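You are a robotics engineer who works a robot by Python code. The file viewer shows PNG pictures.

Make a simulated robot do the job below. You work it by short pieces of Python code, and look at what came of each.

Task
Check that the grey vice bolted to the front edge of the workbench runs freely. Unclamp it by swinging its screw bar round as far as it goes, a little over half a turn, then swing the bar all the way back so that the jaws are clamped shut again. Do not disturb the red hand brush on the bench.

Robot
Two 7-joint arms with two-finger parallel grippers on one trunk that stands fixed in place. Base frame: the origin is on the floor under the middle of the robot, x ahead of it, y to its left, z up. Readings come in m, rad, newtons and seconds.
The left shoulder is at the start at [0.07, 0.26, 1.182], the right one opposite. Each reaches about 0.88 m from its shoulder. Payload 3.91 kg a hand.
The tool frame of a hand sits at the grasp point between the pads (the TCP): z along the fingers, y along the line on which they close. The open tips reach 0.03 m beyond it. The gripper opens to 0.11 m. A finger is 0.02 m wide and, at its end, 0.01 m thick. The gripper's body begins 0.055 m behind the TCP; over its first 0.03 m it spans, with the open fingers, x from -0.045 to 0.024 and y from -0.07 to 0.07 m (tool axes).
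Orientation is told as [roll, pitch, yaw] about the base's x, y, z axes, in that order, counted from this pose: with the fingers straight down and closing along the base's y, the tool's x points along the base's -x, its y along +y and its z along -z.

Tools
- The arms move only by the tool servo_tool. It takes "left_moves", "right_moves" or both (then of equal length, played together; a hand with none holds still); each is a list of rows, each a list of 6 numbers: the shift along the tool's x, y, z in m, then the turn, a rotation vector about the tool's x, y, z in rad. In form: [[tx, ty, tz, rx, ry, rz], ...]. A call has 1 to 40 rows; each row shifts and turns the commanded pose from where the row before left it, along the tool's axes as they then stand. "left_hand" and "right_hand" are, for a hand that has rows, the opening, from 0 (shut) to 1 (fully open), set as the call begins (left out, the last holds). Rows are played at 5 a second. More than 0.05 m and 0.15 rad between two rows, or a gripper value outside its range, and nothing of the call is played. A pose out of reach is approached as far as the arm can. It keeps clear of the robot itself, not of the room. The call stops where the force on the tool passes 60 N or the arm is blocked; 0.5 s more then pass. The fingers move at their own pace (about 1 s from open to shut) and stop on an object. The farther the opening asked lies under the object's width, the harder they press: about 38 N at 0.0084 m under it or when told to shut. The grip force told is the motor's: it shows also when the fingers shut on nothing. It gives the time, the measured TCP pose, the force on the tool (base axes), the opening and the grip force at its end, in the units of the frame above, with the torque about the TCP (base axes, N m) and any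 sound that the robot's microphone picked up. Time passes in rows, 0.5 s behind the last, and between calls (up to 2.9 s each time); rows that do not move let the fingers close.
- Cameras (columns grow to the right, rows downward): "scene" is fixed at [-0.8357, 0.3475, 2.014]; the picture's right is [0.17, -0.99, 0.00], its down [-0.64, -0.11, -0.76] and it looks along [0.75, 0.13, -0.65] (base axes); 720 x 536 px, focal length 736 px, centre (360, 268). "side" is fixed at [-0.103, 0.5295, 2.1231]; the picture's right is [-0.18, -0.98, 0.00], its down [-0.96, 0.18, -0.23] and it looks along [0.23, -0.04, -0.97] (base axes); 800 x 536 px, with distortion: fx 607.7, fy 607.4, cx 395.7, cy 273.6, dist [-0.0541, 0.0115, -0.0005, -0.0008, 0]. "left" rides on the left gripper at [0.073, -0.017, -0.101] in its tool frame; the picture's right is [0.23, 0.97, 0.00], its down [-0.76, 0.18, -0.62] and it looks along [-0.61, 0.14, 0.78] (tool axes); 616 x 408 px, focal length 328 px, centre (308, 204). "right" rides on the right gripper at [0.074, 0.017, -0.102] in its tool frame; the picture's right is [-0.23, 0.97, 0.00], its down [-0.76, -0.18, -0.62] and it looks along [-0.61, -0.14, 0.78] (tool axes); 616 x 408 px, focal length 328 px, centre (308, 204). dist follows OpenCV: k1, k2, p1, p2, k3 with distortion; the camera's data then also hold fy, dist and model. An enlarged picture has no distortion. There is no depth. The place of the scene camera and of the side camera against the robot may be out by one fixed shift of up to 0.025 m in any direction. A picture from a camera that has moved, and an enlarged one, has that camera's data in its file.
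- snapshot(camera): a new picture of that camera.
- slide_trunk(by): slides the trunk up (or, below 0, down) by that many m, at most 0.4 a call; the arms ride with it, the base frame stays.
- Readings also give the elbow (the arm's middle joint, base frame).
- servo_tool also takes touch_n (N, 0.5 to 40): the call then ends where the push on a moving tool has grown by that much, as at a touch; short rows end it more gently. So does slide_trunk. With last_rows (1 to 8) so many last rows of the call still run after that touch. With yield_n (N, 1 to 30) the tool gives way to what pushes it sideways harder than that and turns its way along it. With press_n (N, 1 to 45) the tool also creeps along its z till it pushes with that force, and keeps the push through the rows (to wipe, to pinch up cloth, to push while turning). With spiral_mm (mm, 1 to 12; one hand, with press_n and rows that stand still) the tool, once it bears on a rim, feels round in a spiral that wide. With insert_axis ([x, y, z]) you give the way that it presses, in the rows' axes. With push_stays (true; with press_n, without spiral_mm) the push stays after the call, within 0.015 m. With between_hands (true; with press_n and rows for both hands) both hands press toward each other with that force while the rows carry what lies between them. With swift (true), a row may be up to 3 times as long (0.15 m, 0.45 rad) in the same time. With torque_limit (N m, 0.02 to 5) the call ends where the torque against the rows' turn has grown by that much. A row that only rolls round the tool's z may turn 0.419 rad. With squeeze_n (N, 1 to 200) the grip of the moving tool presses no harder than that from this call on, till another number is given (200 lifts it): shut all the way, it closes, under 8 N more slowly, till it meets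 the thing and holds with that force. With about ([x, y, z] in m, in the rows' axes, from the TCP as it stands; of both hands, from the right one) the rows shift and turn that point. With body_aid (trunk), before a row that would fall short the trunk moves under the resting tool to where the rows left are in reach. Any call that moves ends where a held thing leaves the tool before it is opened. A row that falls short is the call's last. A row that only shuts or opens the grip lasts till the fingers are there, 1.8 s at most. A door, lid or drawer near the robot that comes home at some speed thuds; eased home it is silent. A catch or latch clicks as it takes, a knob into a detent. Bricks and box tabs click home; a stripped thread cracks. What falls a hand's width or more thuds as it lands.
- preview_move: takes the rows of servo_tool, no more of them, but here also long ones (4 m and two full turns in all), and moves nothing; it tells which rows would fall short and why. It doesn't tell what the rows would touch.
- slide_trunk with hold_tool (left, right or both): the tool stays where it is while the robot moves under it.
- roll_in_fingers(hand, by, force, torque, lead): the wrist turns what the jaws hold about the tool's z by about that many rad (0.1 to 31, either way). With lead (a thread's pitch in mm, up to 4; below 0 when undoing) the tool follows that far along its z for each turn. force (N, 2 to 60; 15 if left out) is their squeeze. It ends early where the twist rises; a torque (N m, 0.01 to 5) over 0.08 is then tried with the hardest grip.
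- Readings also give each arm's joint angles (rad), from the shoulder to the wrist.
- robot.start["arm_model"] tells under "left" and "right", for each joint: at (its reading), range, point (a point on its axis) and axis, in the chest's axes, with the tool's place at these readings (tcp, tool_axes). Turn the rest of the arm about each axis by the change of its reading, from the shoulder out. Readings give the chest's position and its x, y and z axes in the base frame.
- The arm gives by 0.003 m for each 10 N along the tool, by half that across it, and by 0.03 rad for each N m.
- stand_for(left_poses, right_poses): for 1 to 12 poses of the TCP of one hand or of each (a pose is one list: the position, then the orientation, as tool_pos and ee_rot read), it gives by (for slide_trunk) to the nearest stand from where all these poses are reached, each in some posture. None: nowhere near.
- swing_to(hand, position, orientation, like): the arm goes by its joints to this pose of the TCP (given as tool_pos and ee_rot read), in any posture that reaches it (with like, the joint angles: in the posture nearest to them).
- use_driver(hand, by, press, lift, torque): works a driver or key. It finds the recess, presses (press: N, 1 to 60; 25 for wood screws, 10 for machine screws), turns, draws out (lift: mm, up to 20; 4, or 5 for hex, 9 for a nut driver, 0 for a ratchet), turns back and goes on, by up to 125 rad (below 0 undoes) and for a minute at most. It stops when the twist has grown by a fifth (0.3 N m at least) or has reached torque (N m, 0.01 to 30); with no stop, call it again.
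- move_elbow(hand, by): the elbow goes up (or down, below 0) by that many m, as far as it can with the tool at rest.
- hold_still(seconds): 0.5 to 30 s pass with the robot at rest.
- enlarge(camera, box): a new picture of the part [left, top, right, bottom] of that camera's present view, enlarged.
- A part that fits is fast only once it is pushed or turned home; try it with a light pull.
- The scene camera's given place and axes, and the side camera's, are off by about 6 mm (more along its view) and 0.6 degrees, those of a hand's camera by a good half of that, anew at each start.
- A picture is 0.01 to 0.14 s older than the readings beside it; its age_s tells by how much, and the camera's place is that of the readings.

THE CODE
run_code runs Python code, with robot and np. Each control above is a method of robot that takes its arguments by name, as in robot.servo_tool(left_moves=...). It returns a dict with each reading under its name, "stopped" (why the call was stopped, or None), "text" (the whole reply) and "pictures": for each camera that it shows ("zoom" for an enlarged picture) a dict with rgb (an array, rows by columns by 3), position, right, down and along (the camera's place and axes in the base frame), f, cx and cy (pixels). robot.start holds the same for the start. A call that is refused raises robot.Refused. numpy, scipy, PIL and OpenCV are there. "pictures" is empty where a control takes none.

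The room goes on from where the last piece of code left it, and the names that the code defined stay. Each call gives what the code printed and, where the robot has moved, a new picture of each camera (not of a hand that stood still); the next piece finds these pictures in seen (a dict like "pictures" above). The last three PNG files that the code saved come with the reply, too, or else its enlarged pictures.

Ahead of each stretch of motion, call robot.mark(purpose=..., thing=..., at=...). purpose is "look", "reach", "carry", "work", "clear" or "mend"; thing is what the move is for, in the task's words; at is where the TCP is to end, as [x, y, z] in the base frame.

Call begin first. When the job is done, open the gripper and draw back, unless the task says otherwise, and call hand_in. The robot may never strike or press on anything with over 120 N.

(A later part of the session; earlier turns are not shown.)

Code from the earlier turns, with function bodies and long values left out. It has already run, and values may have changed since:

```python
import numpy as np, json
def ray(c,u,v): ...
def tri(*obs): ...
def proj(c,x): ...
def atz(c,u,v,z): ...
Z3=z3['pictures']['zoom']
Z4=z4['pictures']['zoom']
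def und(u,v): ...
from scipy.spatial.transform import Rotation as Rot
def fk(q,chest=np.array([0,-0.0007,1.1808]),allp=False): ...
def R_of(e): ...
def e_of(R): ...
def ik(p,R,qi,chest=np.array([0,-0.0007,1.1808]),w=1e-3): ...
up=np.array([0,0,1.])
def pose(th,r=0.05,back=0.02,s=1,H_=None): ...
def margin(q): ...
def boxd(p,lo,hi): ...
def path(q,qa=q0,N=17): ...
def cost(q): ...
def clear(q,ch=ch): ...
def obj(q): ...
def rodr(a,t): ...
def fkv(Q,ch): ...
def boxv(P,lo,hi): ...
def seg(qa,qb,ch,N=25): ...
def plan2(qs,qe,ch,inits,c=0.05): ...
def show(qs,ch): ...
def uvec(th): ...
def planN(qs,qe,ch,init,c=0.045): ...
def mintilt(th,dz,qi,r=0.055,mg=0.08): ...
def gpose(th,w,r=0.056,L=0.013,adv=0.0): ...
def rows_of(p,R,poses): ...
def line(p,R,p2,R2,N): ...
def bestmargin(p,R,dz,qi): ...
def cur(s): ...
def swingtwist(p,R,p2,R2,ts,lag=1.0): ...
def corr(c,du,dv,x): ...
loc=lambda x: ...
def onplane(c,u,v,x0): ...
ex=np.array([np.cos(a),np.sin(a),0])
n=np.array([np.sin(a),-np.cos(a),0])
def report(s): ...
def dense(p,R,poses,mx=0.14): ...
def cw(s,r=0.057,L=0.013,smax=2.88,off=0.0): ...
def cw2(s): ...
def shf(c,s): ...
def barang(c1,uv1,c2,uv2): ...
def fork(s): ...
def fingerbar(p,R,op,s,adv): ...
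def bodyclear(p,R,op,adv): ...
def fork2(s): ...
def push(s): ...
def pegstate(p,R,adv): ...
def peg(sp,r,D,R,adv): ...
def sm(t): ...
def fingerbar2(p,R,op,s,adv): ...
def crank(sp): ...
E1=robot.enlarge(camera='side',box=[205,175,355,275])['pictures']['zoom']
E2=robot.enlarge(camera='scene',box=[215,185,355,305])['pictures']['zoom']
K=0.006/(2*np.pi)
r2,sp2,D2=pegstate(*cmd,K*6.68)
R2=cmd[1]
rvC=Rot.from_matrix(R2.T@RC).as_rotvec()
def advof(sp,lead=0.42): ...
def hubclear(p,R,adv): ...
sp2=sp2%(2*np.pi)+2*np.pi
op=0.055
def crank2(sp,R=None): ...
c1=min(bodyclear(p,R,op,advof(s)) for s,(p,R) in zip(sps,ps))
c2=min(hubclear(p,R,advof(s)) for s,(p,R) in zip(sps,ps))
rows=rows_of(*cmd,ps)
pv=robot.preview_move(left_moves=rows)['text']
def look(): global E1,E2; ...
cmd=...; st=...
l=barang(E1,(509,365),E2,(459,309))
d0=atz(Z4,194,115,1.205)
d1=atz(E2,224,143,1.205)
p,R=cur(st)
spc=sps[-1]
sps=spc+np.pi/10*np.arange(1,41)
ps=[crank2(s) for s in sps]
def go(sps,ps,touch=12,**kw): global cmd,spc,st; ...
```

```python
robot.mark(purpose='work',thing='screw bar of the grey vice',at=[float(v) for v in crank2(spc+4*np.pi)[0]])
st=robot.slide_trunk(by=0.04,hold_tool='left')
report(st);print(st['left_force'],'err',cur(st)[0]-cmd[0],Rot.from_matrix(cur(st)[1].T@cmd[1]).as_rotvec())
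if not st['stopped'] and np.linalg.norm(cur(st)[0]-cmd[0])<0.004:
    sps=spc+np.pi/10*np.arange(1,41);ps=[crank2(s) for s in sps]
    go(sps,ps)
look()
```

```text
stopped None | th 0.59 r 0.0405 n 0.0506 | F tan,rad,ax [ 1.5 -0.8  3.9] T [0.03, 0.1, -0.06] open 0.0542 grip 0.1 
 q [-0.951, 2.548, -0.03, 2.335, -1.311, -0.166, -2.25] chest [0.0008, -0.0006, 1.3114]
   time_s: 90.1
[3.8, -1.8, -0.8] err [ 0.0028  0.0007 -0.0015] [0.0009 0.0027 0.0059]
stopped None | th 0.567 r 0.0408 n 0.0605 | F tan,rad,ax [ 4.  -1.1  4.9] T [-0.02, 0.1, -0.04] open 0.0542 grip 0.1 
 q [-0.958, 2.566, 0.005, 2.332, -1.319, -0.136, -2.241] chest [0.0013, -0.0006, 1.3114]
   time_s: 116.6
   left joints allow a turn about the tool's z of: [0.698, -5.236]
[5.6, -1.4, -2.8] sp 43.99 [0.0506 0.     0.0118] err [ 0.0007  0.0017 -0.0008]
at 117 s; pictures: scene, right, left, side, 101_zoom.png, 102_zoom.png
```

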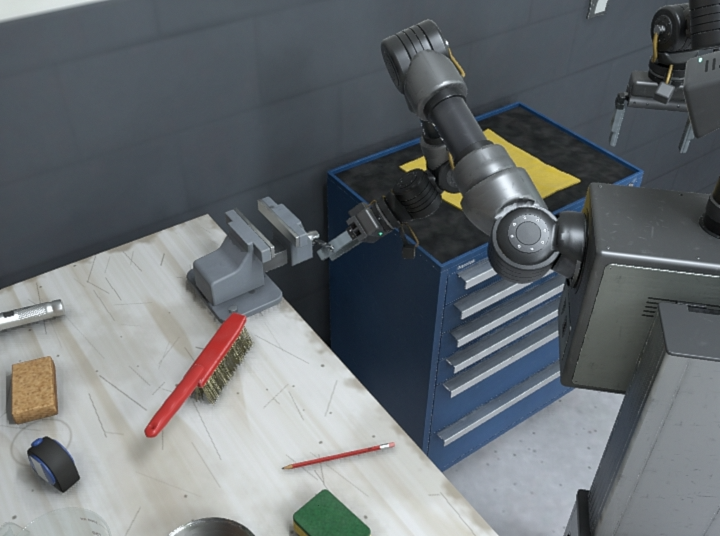

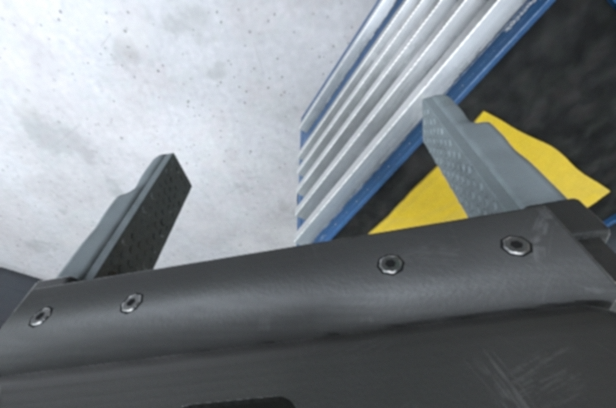

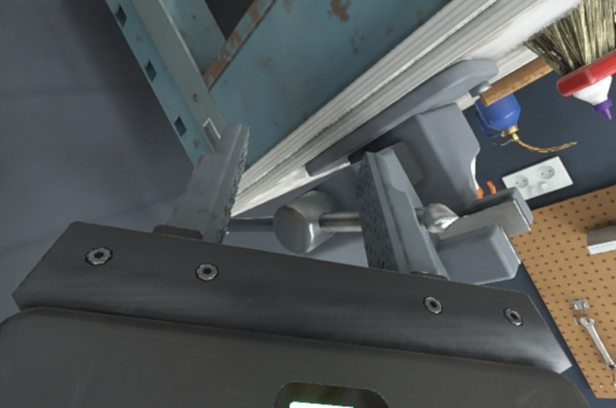

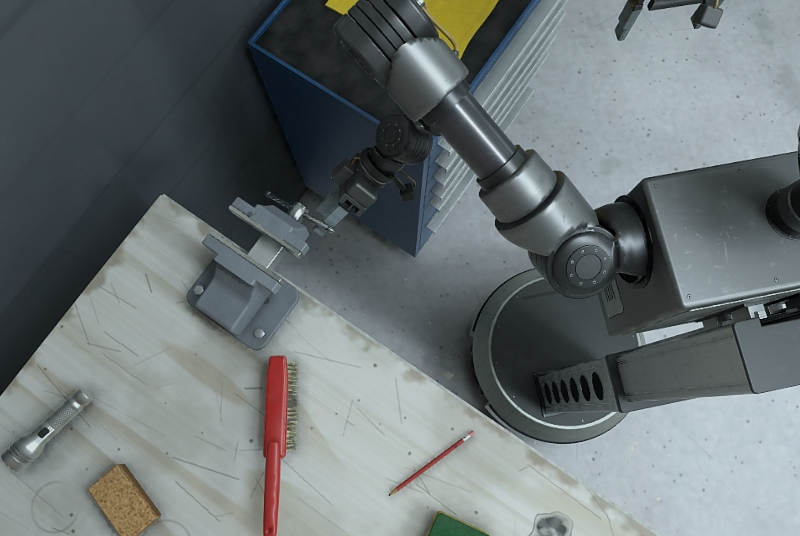

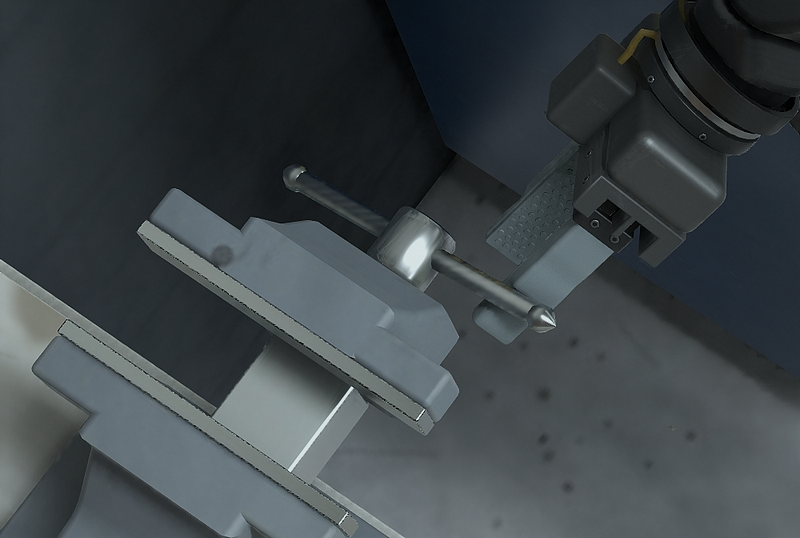

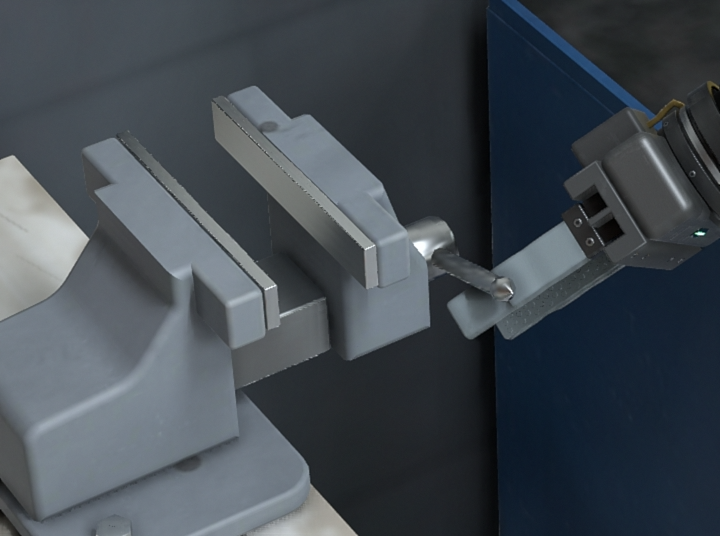

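```python
def Rof(sp):
    return gpose(-2.5,(0.3,np.interp(K*sp,[0.043,0.08,0.12,0.16],[-0.56,-0.63,-0.69,-0.74])))[1]
def crank3(sp,r=0.052,D=0.011,lead=0.42):return peg(sp,r,D,Rof(sp),advof(sp,lead))
for k in range(2):
    sps=spc+np.pi/10*np.arange(1,41);ps=[crank3(s) for s in sps]
    c1=min(bodyclear(p,R,op,advof(s)) for s,(p,R) in zip(sps,ps));c2=min(hubclear(p,R,advof(s)) for s,(p,R) in zip(sps,ps));print(c1,c2)
    if min(c1,c2)<0.0025 or not go(sps,ps):break
    if np.linalg.norm(st['left_force'])<1.8:print('no drag');break
look()
```

```text
0.004581455522477503 0.006807446664620392
stopped None | th 0.606 r 0.0401 n 0.0744 | F tan,rad,ax [ 5.9 -2.2  6.4] T [-0.01, 0.11, -0.06] open 0.0538 grip 0.1 
 q [-0.953, 2.562, 0.044, 2.332, -1.328, -0.127, -2.244] chest [0.0023, -0.0, 1.3118]
   time_s: 143.1
   left joints allow a turn about the tool's z of: [0.698, -5.236]
[8.2, -1.0, -3.6] sp 56.56 [0.0484 6.2365 0.0103] err [ 0.0029  0.0018 -0.0019]
0.004358983409709686 0.0059150004819514745
stopped stopped in row 22 (left hand): the force on the tool changed by as much as was asked; the commanded pose now lies on the row's line, as far along as the tool got | th 0.31 r 0.0336 n 0.082 | F tan,rad,ax [-2.  -0.2  4. ] T [0.13, 0.09, 0.05] open 0.0545 grip 0.0 
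 q [-0.895, 2.557, 0.065, 2.335, -1.347, -0.082, -2.286] chest [0.0005, 0.0011, 1.3126]
   time_s: 157.5
   left joints allow a turn about the tool's z of: [0.698, -5.236]
   stopped in row 22 (left hand): the force on the tool changed by as much as was asked; the commanded pose now lies on the row's line, as far along as the tool got
[2.5, -3.2, 2.0] sp 69.12 [0.051  0.2775 0.0149] err [0.0006 0.006  0.0104]
at 158 s; pictures: scene, left, side, 108_zoom.png, 109_zoom.png
```

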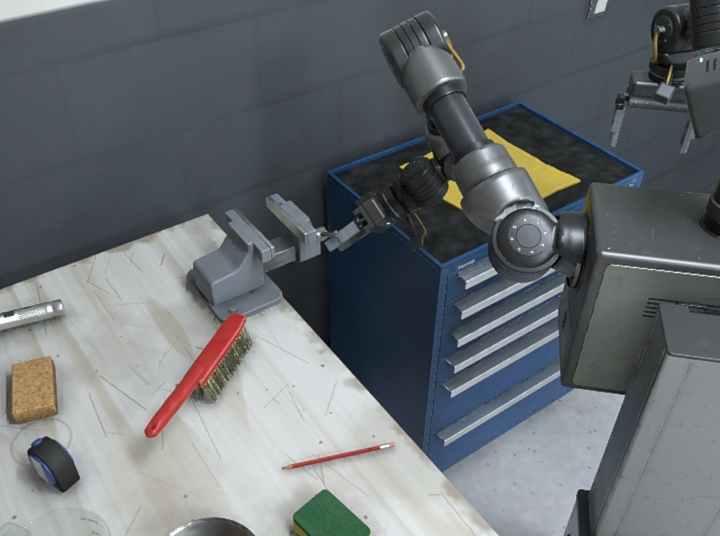

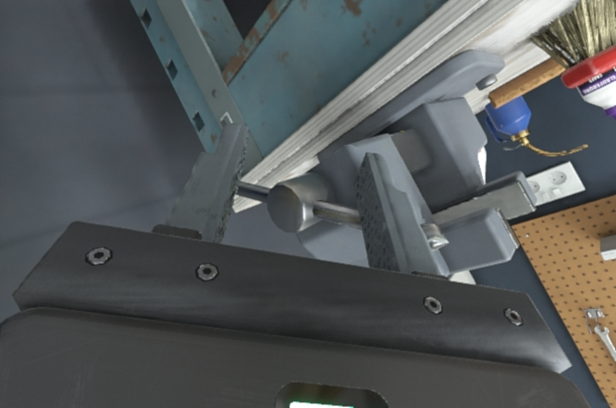

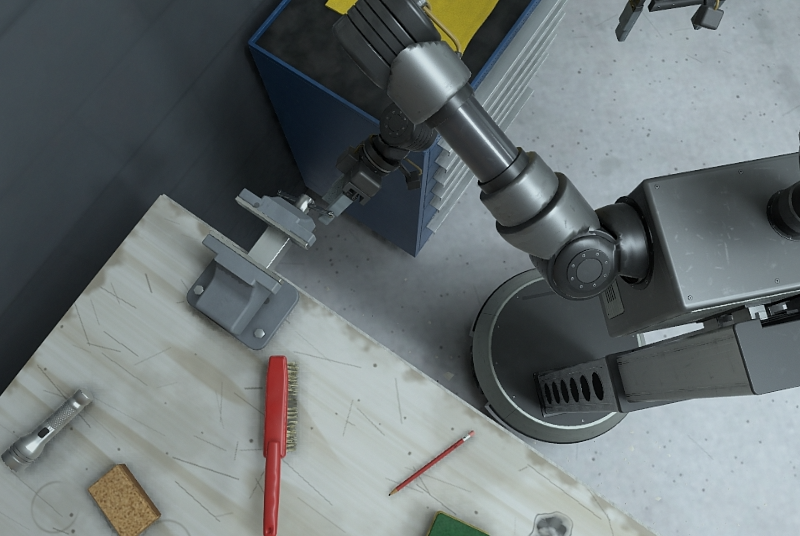

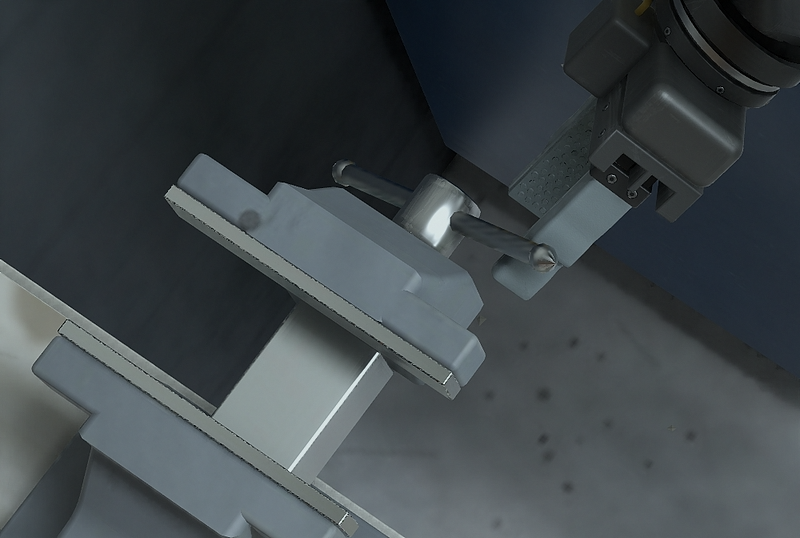

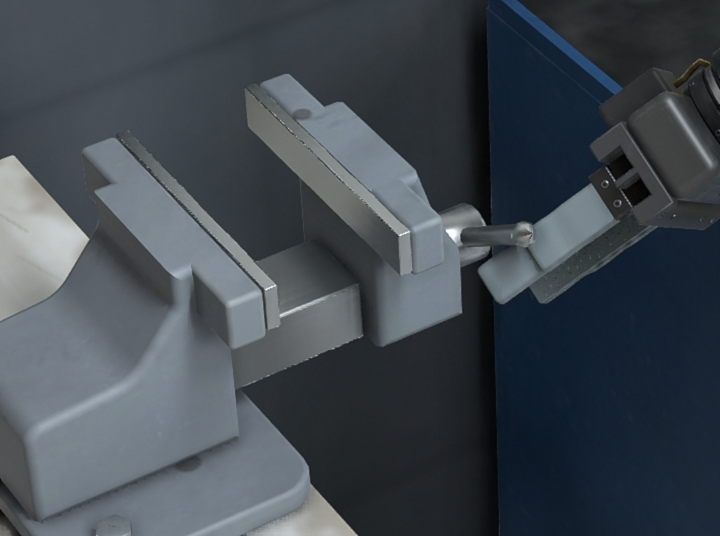

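```python
l=barang(E1,(543,257),E2,(523,234));print('angle',20*np.pi+np.arctan2(l[2],0.075-l[0]))
d0=atz(Z3,88,301,1.205);d1=atz(E1,249,219,1.205);print('spot side',(d1-d0)@n,(d1-d0)@ex)
d0=atz(Z4,194,115,1.205);d1=atz(E2,302,115,1.205);print('spot scene',(d1-d0)@n,(d1-d0)@ex)
p,R=cur(st);adv=K*63.45
print(pegstate(p,R,adv),bodyclear(p,R,op,adv),hubclear(p,R,adv),[np.round(fingerbar2(p,R,op,s,adv),4).tolist() for s in (0.55,0.6,0.65)])
F1=robot.enlarge(camera='side',box=[285,175,365,235])['pictures']['zoom'];F2=robot.enlarge(camera='scene',box=[300,210,370,265])['pictures']['zoom'];F3=robot.enlarge(camera='left',box=[220,110,480,290])['pictures']['zoom']
```

```text
ball vs start [0.0154 0.0612 0.0403] [0.0002, 0.0002] elev deg 34.1
angle 63.42614590802377
spot side 0.06044036348379276 0.001376075097937792
spot scene 0.05993942135671096 -0.000746752680169815
(np.float64(0.04754690134814136), np.float64(0.19657607398749688), np.float64(0.009048688462555798)) 0.00626108689411679 0.016328074162679895 [[[-0.0024, 0.053, 0.0073], [0.0423, 0.015, 0.0289]], [[-0.0015, 0.053, 0.0064], [0.0428, 0.015, 0.0287]], [[0.0006, 0.053, 0.0056], [0.0432, 0.015, 0.0285]]]
at 158 s; pictures: 111_zoom.png, 112_zoom.png, 113_zoom.png
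```

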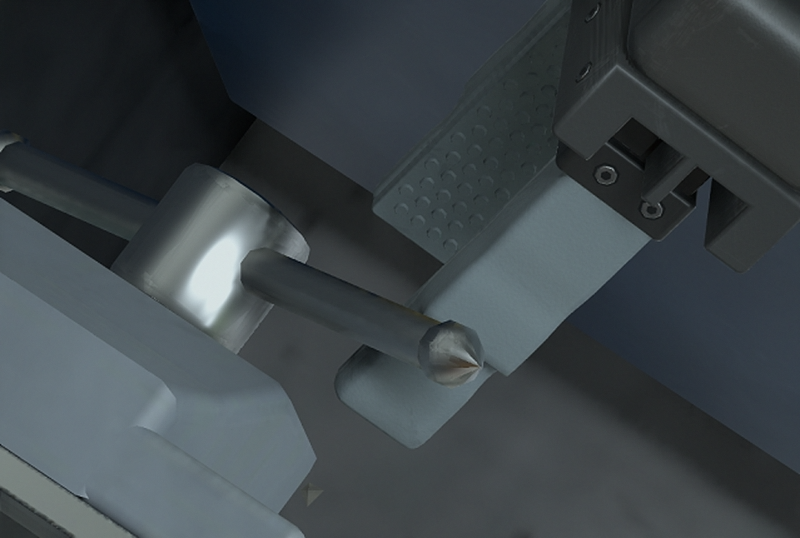

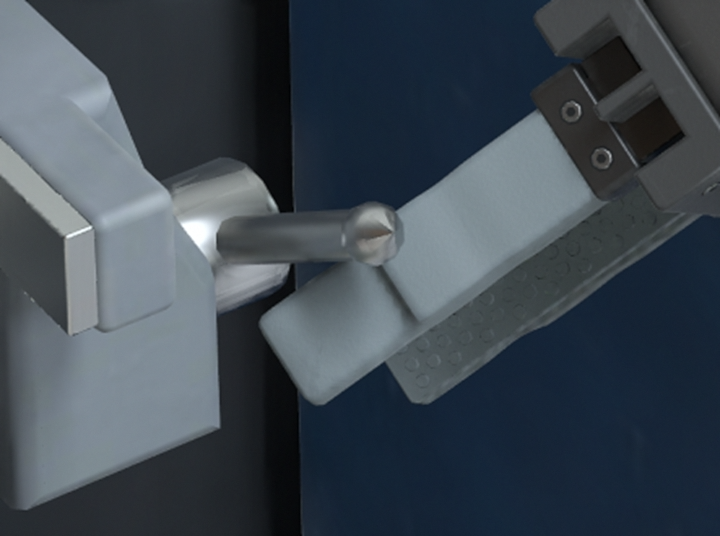

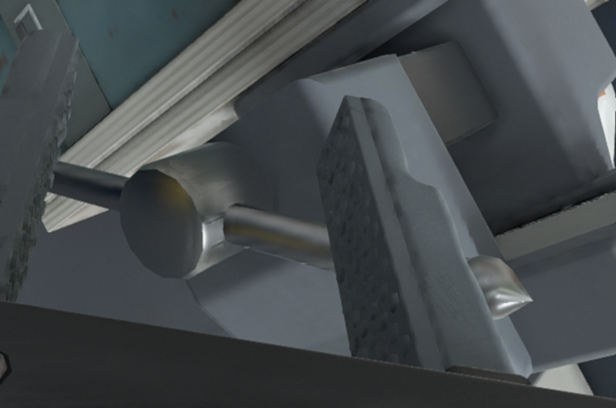

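```python
def Dof(sp):return 0.009-0.003*np.cos(sp+0.5)
def crank4(sp):return crank3(sp,D=Dof(sp))
p,R=cur(st)
cand=np.arange(62.8,63.5,0.005);sx=cand[np.argmin([np.linalg.norm(crank3(s)[0]-p) for s in cand])];print(sx,p-crank3(sx)[0])
cmd=((crank3(sx)[0]+p)/2,crank3(sx)[1])
sps=sx+np.array([0.05,0.15,0.3,0.5,0.7,0.9]);ps=[crank4(s) for s in sps]
go(sps,ps,touch=15);look()
```

```text
63.06000000000013 [ 0.0036  0.0008 -0.0007]
stopped None | th 4.979 r 0.0296 n 0.0817 | F tan,rad,ax [ 1.2  0.  -0.6] T [0.0, -0.02, 0.08] open 0.055 grip 0.2 
 q [-0.754, 2.543, 0.028, 2.265, -1.374, -0.021, -2.461] chest [-0.0017, 0.0006, 1.3114]
   time_s: 160.0
   left joints allow a turn about the tool's z of: [0.524, -5.411]
[-1.3, -0.4, -0.3] sp 63.96 [0.0541 1.1303 0.0103] err [-0.001   0.0006  0.0013]
at 160 s; pictures: scene, left, side, 116_zoom.png, 117_zoom.png
```

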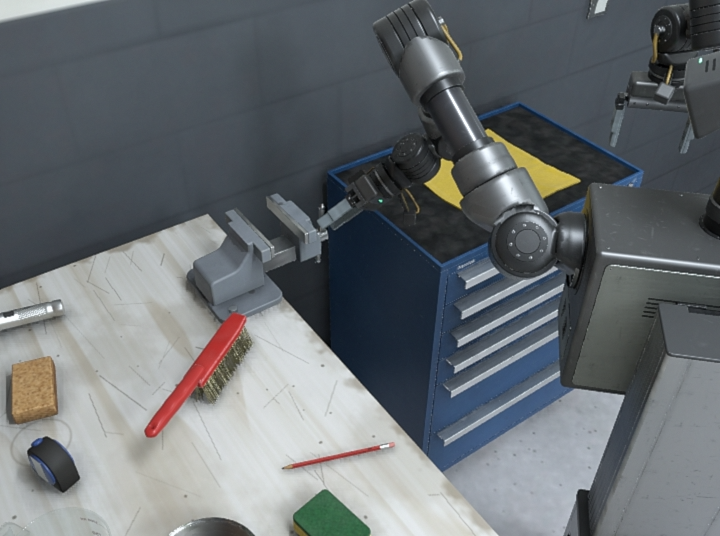

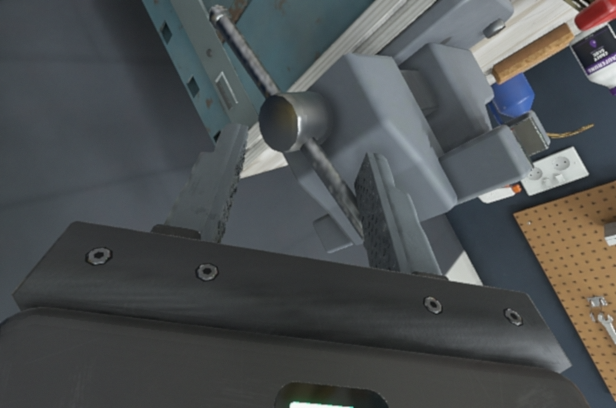

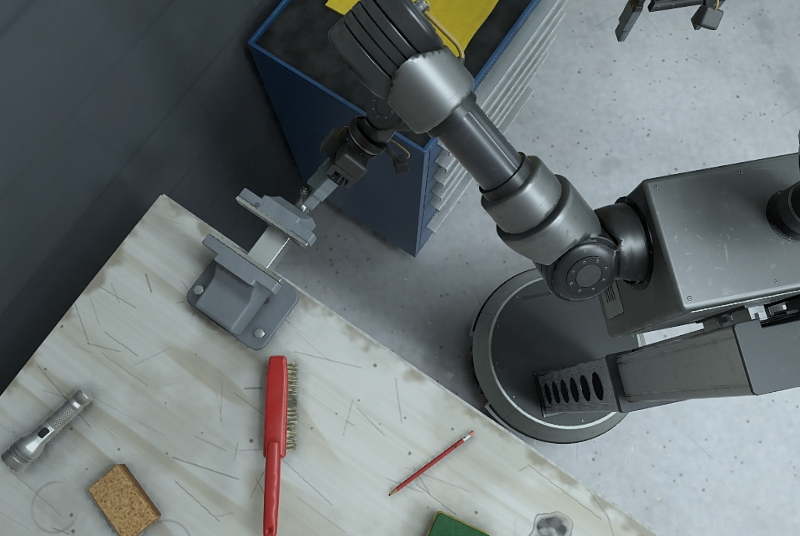

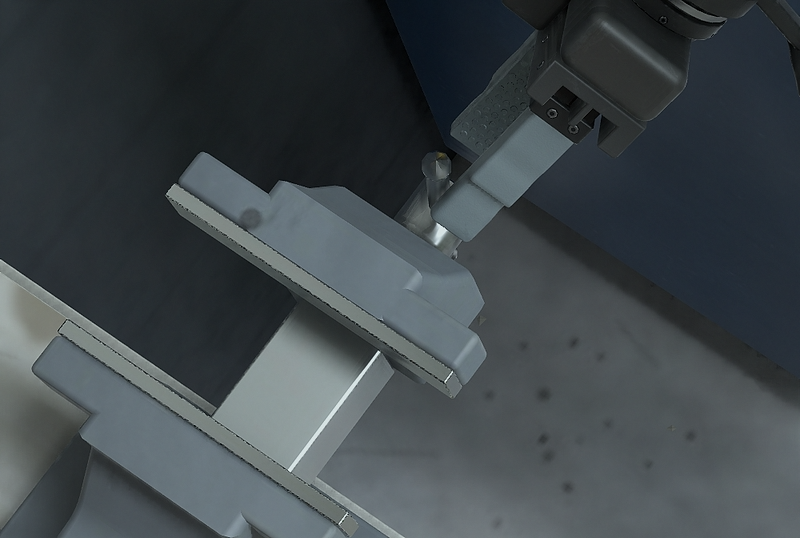

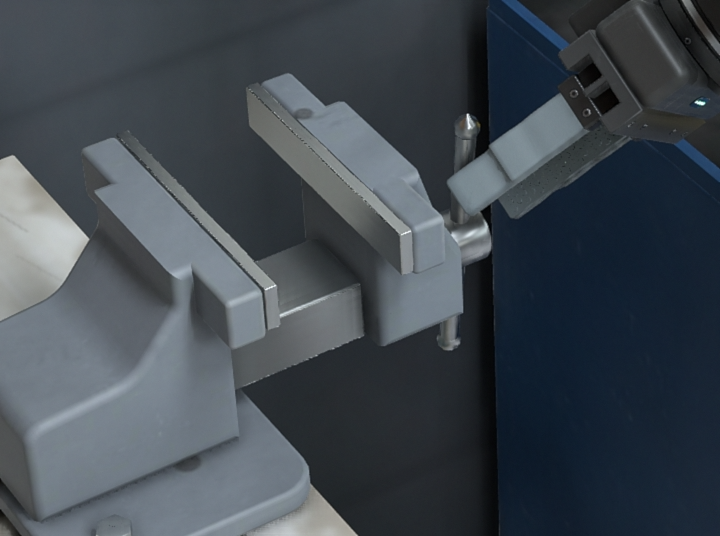

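```python
cmd=(cmd[0]+np.array([-0.0007,0.0003,0.0007]),cmd[1])
for k in range(2):
    sps=spc+np.pi/10*np.arange(1,41);ps=[crank4(s) for s in sps]
    c1=min(bodyclear(p,R,op,advof(s)) for s,(p,R) in zip(sps,ps));c2=min(hubclear(p,R,advof(s)) for s,(p,R) in zip(sps,ps));print(c1,c2)
    ref=st['pictures']['left']['rgb'].astype(float)
    if min(c1,c2)<0.0025 or not go(sps,ps,touch=14):break
    df=np.abs(st['pictures']['left']['rgb'].astype(float)-ref)[140:225,300:360].mean();print('diff',df)
    if df>14:break
look()
```

```text
0.0052630871635855276 0.004781893356466096
Traceback (most recent call last):
  File "code44", line 6, in <module>
    ref=st['pictures']['left']['rgb'].astype(float)
        ~~~~~~~~~~~~~~^^^^^^^^
KeyError: 'left'
at 160 s; pictures: none, as the robot has not moved
```

```python
def snap():return robot.snapshot(camera='left')['pictures']['left']['rgb'].astype(float)
ref=seen['left']['rgb'].astype(float) if 'left' in seen else snap()
for k in range(2):
    sps=spc+np.pi/10*np.arange(1,41);ps=[crank4(s) for s in sps]
    c1=min(bodyclear(p,R,op,advof(s)) for s,(p,R) in zip(sps,ps));c2=min(hubclear(p,R,advof(s)) for s,(p,R) in zip(sps,ps));print(c1,c2)
    if min(c1,c2)<0.0025 or not go(sps,ps,touch=14):break
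    im=snap();df=np.abs(im-ref)[140:225,300:360].mean();print('diff',df);ref=im
    if df>14:break
look()
```

```text
0.0052630871635855276 0.004781893356466096
stopped None | th 4.931 r 0.0277 n 0.0943 | F tan,rad,ax [ 2.2 -0.6 -0.2] T [0.0, -0.03, 0.09] open 0.055 grip 0.4 
 q [-0.75, 2.539, 0.065, 2.255, -1.375, -0.003, -2.473] chest [-0.0018, 0.0005, 1.3114]
   time_s: 186.5
   left joints allow a turn about the tool's z of: [0.524, -5.411]
[-1.6, -1.3, -1.1] sp 76.53 [0.0515 1.1509 0.0101] err [ 0.0006  0.0019 -0.0004]
diff 11.911830065359478
0.00513261372851646 0.003861912184742394
stopped stopped in row 17 (left hand): the force on the tool changed by as much as was asked; the commanded pose now lies on the row's line, as far along as the tool got | th 0.741 r 0.0464 n 0.1067 | F tan,rad,ax [4.5 1.9 4.6] T [-0.07, -0.09, -0.04] open 0.0542 grip 0.0 
 q [-0.942, 2.555, 0.141, 2.335, -1.34, -0.094, -2.244] chest [0.002, 0.0012, 1.3117]
   time_s: 197.9
   left joints allow a turn about the tool's z of: [0.698, -5.236]
   stopped in row 17 (left hand): the force on the tool changed by as much as was asked; the commanded pose now lies on the row's line, as far along as the tool got
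[4.4, -2.1, -4.6] sp 89.09 [0.0505 6.0516 0.0101] err [-0.0196 -0.0177 -0.059 ]
at 198 s; pictures: scene, left, side, 124_zoom.png, 125_zoom.png
```

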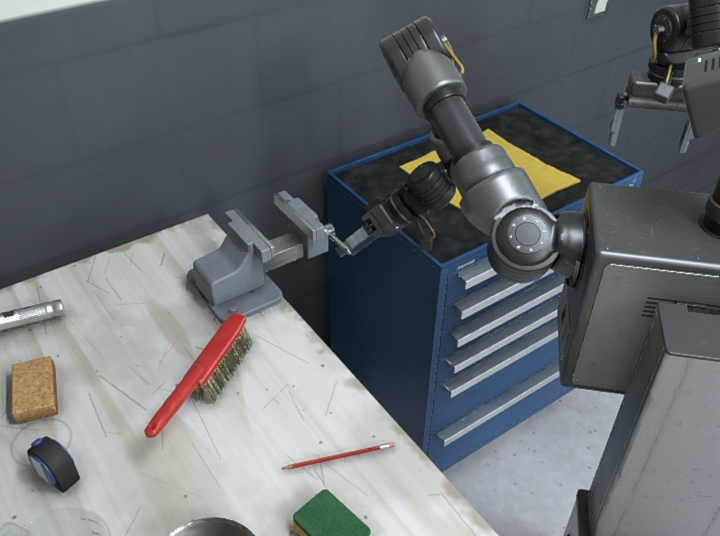

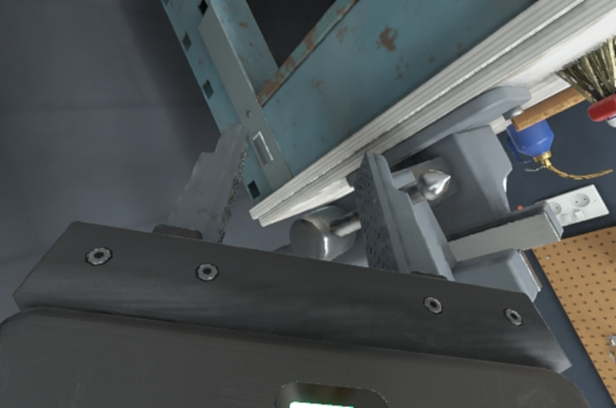

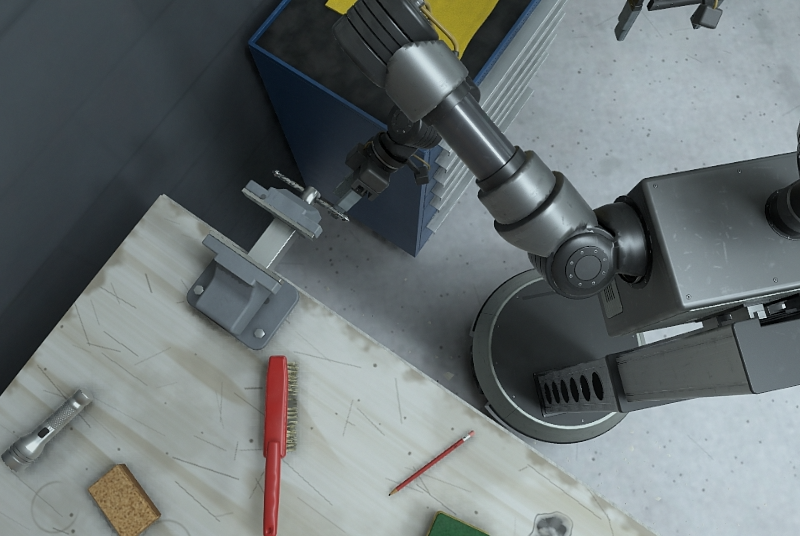

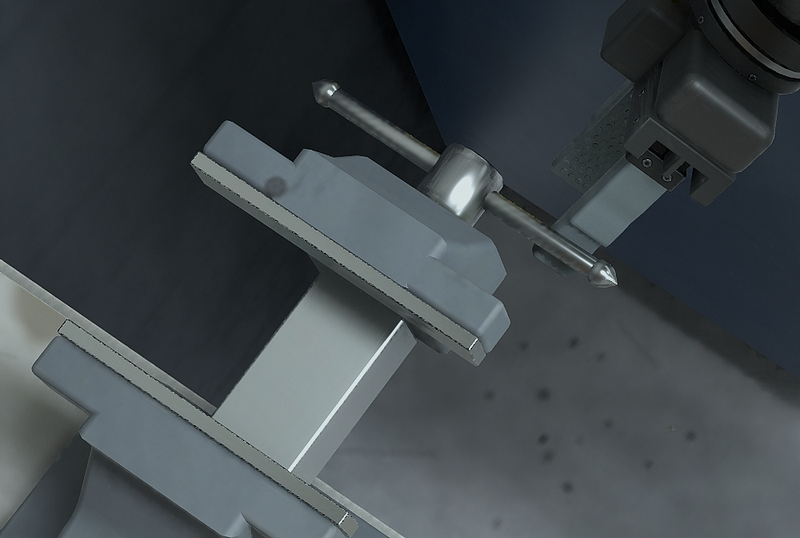

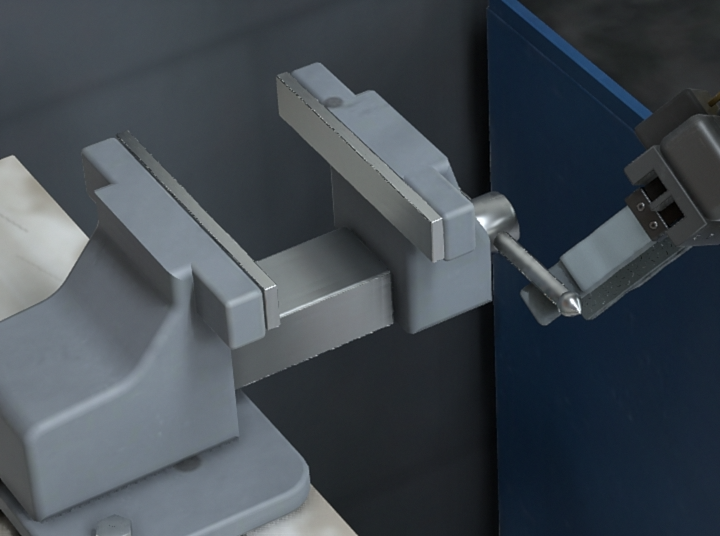

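```python
l=barang(E1,(602,274),E2,(569,304));print('angle',26*np.pi+np.arctan2(l[2],0.075-l[0]))
d0=atz(Z3,88,301,1.205);d1=atz(E1,275,186,1.205);print('spot side',(d1-d0)@n,(d1-d0)@ex)
p,R=cur(st);adv=K*26*np.pi
r5,s5,D5=pegstate(p,R,adv);print(r5,s5,D5,bodyclear(p,R,op,adv),np.round(fingerbar2(p,R,op,0,adv),4).tolist())
E1a,E2a=E1,E2
ps=[peg(s5+d,r5,D5-0.003*d,R,adv) for d in np.arange(0.04,0.37,0.04)]
robot.mark(purpose='work',thing='screw bar of the grey vice',at=[float(v) for v in ps[1][0]])
st=robot.servo_tool(left_moves=rows_of(p,R,ps),touch_n=20)
report(st);print(st['left_force'],pegstate(*cur(st),adv),cur(st)[0]-ps[-1][0])
look()
```

```text
ball vs start [ 0.0017  0.0786 -0.0016] [0.0007, 0.0007] elev deg -1.2
angle 81.66023928620078
spot side 0.07762834792030274 0.0015618691214919931
0.04934552813452312 5.9010163166036484 0.002621847419238918 0.012328936700790626 [[0.0005, 0.042, 0.0157], [0.0574, 0.015, 0.0241]]
stopped stopped in row 7 (left hand): the force on the tool changed by as much as was asked; the commanded pose now lies on the row's line, as far along as the tool got | th 0.694 r 0.047 n 0.1064 | F tan,rad,ax [7.8 2.  6.5] T [-0.17, -0.16, -0.14] open 0.0536 grip 0.0 
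 q [-0.92, 2.541, 0.138, 2.347, -1.335, -0.096, -2.255] chest [0.0021, 0.0012, 1.3114]
   time_s: 199.7
   left joints allow a turn about the tool's z of: [0.698, -5.236]
   stopped in row 7 (left hand): the force on the tool changed by as much as was asked; the commanded pose now lies on the row's line, as far along as the tool got
[7.0, -2.3, -7.3] (np.float64(0.050665854286696316), np.float64(5.940545140006629), np.float64(0.0031529025263082044)) [ 0.0004  0.0027 -0.0168]
at 200 s; pictures: scene, side, 128_zoom.png, 129_zoom.png
```

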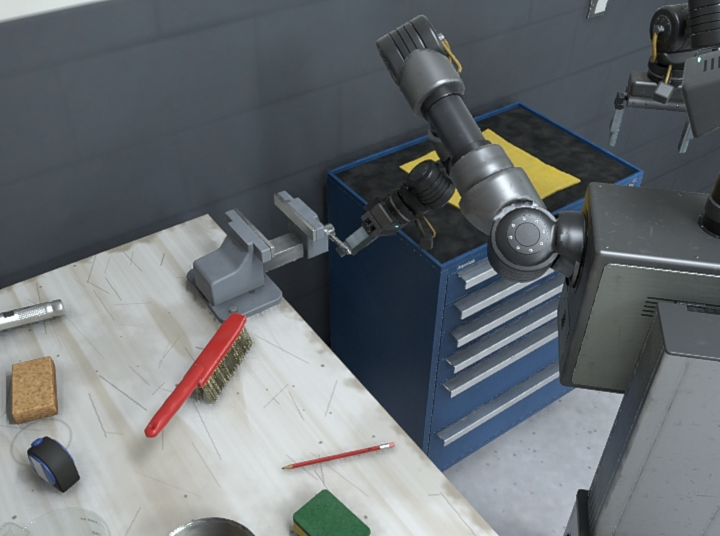

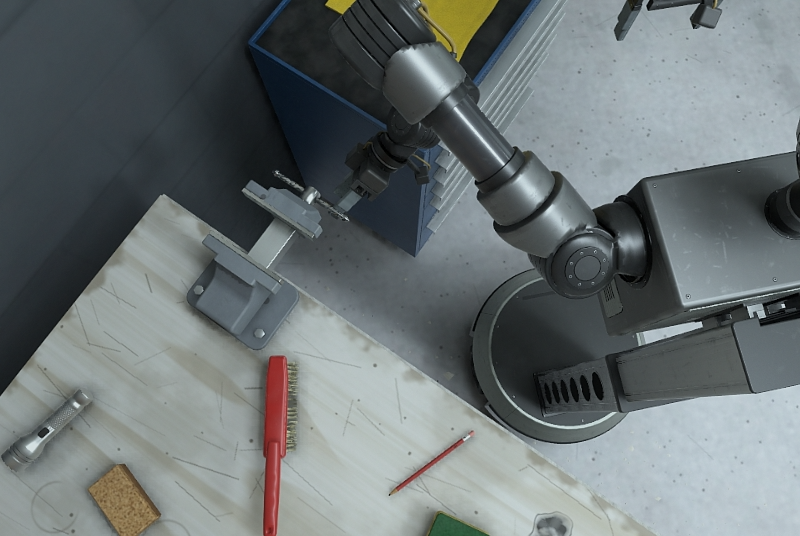

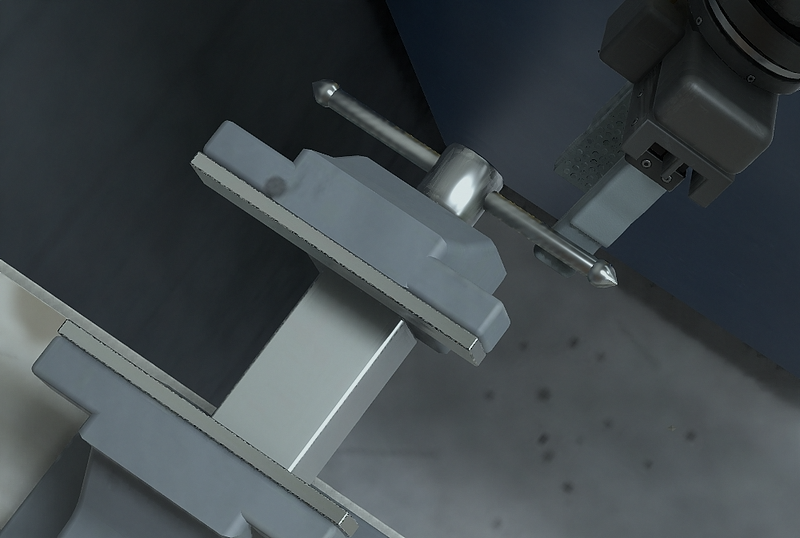

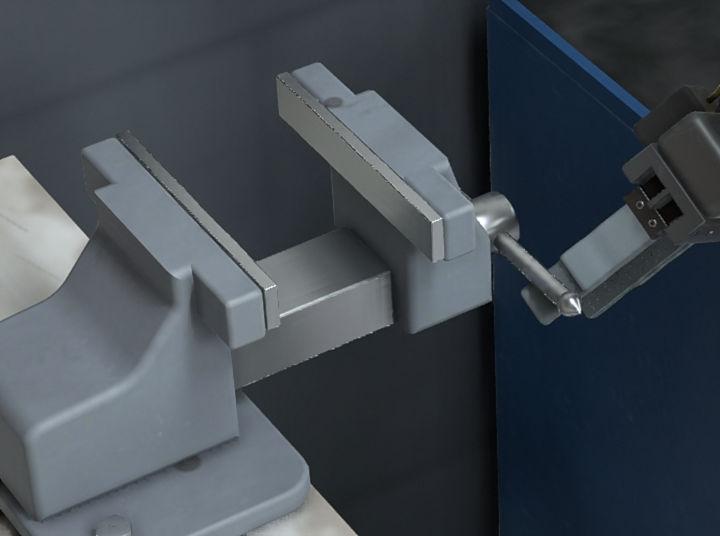

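```python
def Dback(sp):return 0.0088+0.0028*np.cos(sp+0.3)
def back(sp,r=0.056):return peg(sp,r,Dback(sp),Rof(sp),K*max(sp-0.38,0))
q=np.array(st['left_joint angles'])
for base in (26*np.pi,2*np.pi):
  for sp in base+0.45-np.arange(0,6.3,0.45):
    p,R=back(sp);m,q=bestmargin(p,R,0.13,q);adv=K*(sp-0.38)
    sb=next(x for x in np.arange(sp,sp-1,-0.01) if fingerbar2(p,R,op,x,adv)[0][0]>0)
    print(round(sp-base,2),'m',round(m,3),'clear',round(bodyclear(p,R,op,adv),4),'hub',round(hubclear(p,R,adv),4),'lead',round(sb-sp,2),np.round(fingerbar2(p,R,op,sb,adv),3).tolist(),'other',np.round([x[0] for x in fingerbar2(p,R,op,sb+np.pi,adv)],3))
p,R=cur(st);adv=K*26*np.pi
pe,Re=peg(0.47,0.056,0.008,Rof(26*np.pi+0.47),adv)
c1_=p+0.026*n+0.002*up;c2_=pe+0.028*n+0.014*up
hop=[((1-t)**3*p+3*t*(1-t)**2*c1_+3*t*t*(1-t)*c2_+t**3*pe,Re) for t in np.linspace(0,1,11)[1:]]
print([round(min(x[0] for x in fingerbar2(a_,b_,op,0,adv)),4) for a_,b_ in hop]);print([round(min(hubclear(a_,b_,adv),bodyclear(a_,b_,op,adv)),4) for a_,b_ in hop])
print(robot.preview_move(left_moves=rows_of(p,R,hop+[back(26*np.pi+0.47-0.3*k) for k in range(1,28)]))['text'])
```

```text
0.45 m 0.049 clear 0.0045 hub 0.0155 lead -0.35 [[0.0, 0.054, 0.026], [0.029, 0.015, 0.04]] other [0.049 0.037]
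0.0 m 0.056 clear 0.0078 hub 0.0248 lead -0.31 [[0.0, 0.061, 0.025], [0.039, 0.028, 0.028]] other [0.052 0.056]
-0.45 m 0.066 clear 0.005 hub 0.0289 lead -0.26 [[0.0, 0.046, 0.022], [0.042, 0.075, 0.027]] other [0.055 0.075]
-0.9 m 0.081 clear 0.0195 hub 0.0246 lead -0.31 [[0.0, 0.051, 0.022], [0.034, 0.075, 0.034]] other [0.049 0.088]
-1.35 m 0.07 clear 0.0246 hub 0.0126 lead -0.31 [[0.0, 0.056, 0.022], [0.033, 0.075, 0.034]] other [0.039 0.097]
-1.8 m 0.077 clear 0.0251 hub 0.0073 lead -0.28 [[0.0, 0.059, 0.02], [0.037, 0.075, 0.032]] other [0.035 0.103]
-2.25 m 0.105 clear 0.0198 hub 0.01 lead -0.41 [[0.0, 0.043, 0.005], [0.049, 0.075, 0.023]] other [0.037 0.106]
-2.7 m 0.109 clear 0.0145 hub 0.0124 lead -0.44 [[0.0, 0.051, 0.006], [0.061, 0.075, 0.013]] other [0.042 0.103]
-3.15 m 0.099 clear 0.0147 hub 0.0228 lead -0.29 [[0.0, 0.061, 0.011], [0.061, 0.075, 0.013]] other [0.05  0.097]
-3.6 m 0.084 clear 0.0117 hub 0.0289 lead -0.23 [[0.0, 0.046, 0.015], [0.064, 0.075, 0.01]] other [0.055 0.085]
-4.05 m 0.069 clear 0.0163 hub 0.0269 lead -0.29 [[0.0, 0.05, 0.015], [0.058, 0.019, 0.029]] other [0.052 0.066]
-4.5 m 0.055 clear 0.0204 hub 0.025 lead -0.3 [[0.0, 0.055, 0.015], [0.044, 0.015, 0.04]] other [0.051 0.047]
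-4.95 m 0.048 clear 0.0187 hub 0.0187 lead -0.28 [[0.0, 0.058, 0.016], [0.032, 0.015, 0.045]] other [0.052 0.034]
-5.4 m 0.046 clear 0.0123 hub 0.0158 lead -0.33 [[0.0, 0.049, 0.025], [0.028, 0.015, 0.045]] other [0.052 0.029]
0.45 m 0.096 clear 0.0061 hub 0.0124 lead -0.33 [[0.0, 0.055, 0.025], [0.027, 0.015, 0.039]] other [0.05  0.034]
0.0 m 0.105 clear 0.0086 hub 0.0249 lead -0.3 [[0.0, 0.061, 0.025], [0.037, 0.027, 0.029]] other [0.052 0.054]
-0.45 m 0.118 clear 0.0046 hub 0.0289 lead -0.25 [[0.0, 0.046, 0.023], [0.042, 0.075, 0.026]] other [0.055 0.075]
-0.9 m 0.093 clear 0.0191 hub 0.0256 lead -0.3 [[0.0, 0.05, 0.022], [0.034, 0.075, 0.032]] other [0.05  0.089]
-1.35 m 0.072 clear 0.0264 hub 0.0149 lead -0.31 [[0.0, 0.055, 0.022], [0.032, 0.075, 0.034]] other [0.042 0.1  ]
-1.8 m 0.083 clear 0.027 hub 0.0101 lead -0.28 [[0.0, 0.059, 0.021], [0.036, 0.075, 0.032]] other [0.038 0.107]
-2.25 m 0.122 clear 0.0195 hub 0.0126 lead -0.31 [[0.0, 0.043, 0.009], [0.044, 0.075, 0.027]] other [0.04  0.109]
-2.7 m 0.168 clear 0.014 hub 0.0134 lead -0.31 [[0.0, 0.056, 0.013], [0.054, 0.075, 0.021]] other [0.043 0.105]
-3.15 m 0.158 clear 0.0147 hub 0.0221 lead -0.27 [[0.0, 0.061, 0.014], [0.06, 0.075, 0.016]] other [0.049 0.098]
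-3.6 m 0.142 clear 0.0117 hub 0.029 lead -0.22 [[0.0, 0.046, 0.016], [0.064, 0.075, 0.012]] other [0.055 0.086]
-4.05 m 0.124 clear 0.0167 hub 0.0272 lead -0.28 [[0.0, 0.05, 0.016], [0.058, 0.019, 0.028]] other [0.053 0.066]
-4.5 m 0.109 clear 0.0209 hub 0.0252 lead -0.3 [[0.0, 0.054, 0.016], [0.043, 0.015, 0.039]] other [0.051 0.045]
-4.95 m 0.1 clear 0.0193 hub 0.0156 lead -0.28 [[0.0, 0.058, 0.016], [0.03, 0.015, 0.044]] other [0.053 0.03 ]
-5.4 m 0.099 clear 0.0129 hub 0.0132 lead -0.32 [[0.0, 0.049, 0.025], [0.026, 0.015, 0.044]] other [0.053 0.026]
[np.float64(0.0017), np.float64(0.0021), np.float64(0.0039), np.float64(0.0068), np.float64(0.0083), np.float64(0.0098), np.float64(0.0113), np.float64(0.0108), np.float64(0.0084), np.float64(0.0059)]
[np.float64(0.0191), np.float64(0.0211), np.float64(0.02), np.float64(0.02), np.float64(0.021), np.float64(0.0228), np.float64(0.0248), np.float64(0.0214), np.float64(0.0164), np.float64(0.0087)]
every row is in reach
at 200 s; pictures: scene, side
```

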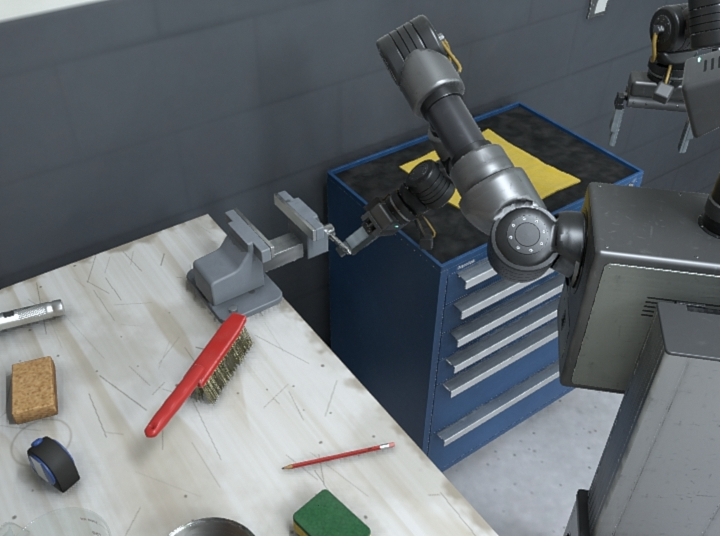

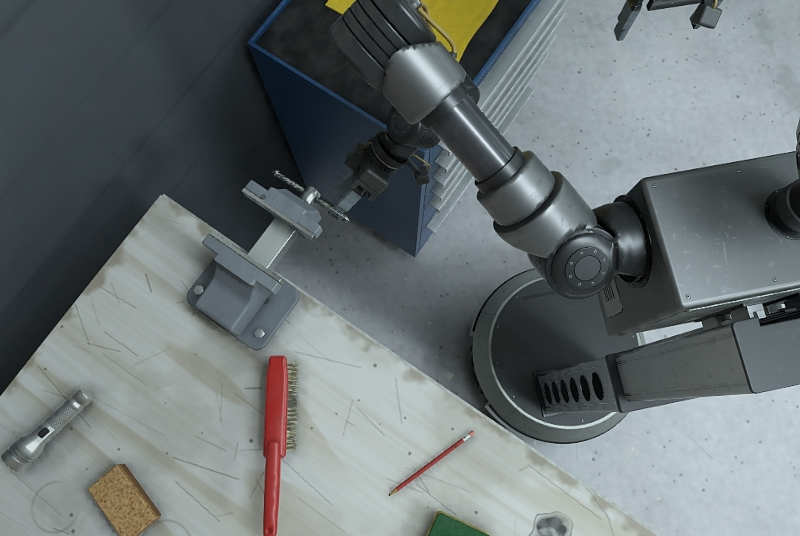

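```python
p,R=cur(st);pc0=p-0.00018*np.array(st['left_force'])
c1_=p+0.027*n-0.003*up
hop=[((1-t)**3*p+3*t*(1-t)**2*c1_+3*t*t*(1-t)*c2_+t**3*pe,Re) for t in np.linspace(0,1,10)[1:]]
robot.mark(purpose='reach',thing='screw bar of the grey vice',at=[float(v) for v in pe])
st=robot.servo_tool(left_moves=rows_of(pc0,R,hop),touch_n=25)
report(st);p,R=cur(st);print(st['left_force'],pegstate(p,R,adv),'err',p-pe,Rot.from_matrix(R.T@Re).as_rotvec())
look()
```

```text
stopped None | th -0.25 r 0.0391 n 0.1002 | F tan,rad,ax [0.1 0.8 0.1] T [0.0, 0.02, 0.0] open 0.0546 grip 0.1 
 q [-0.84, 2.557, 0.147, 2.354, -1.412, 0.009, -2.304] chest [0.0, 0.0008, 1.3108]
   time_s: 202.9
   left joints allow a turn about the tool's z of: [0.698, -5.236]
[-0.5, -0.6, 0.1] (np.float64(0.059396899678198514), np.float64(0.5040474348738813), np.float64(0.0083420621305334)) err [-0.0015 -0.0009  0.0023] [0.0271 0.008  0.    ]
at 203 s; pictures: scene, left, side, 134_zoom.png, 135_zoom.png
```

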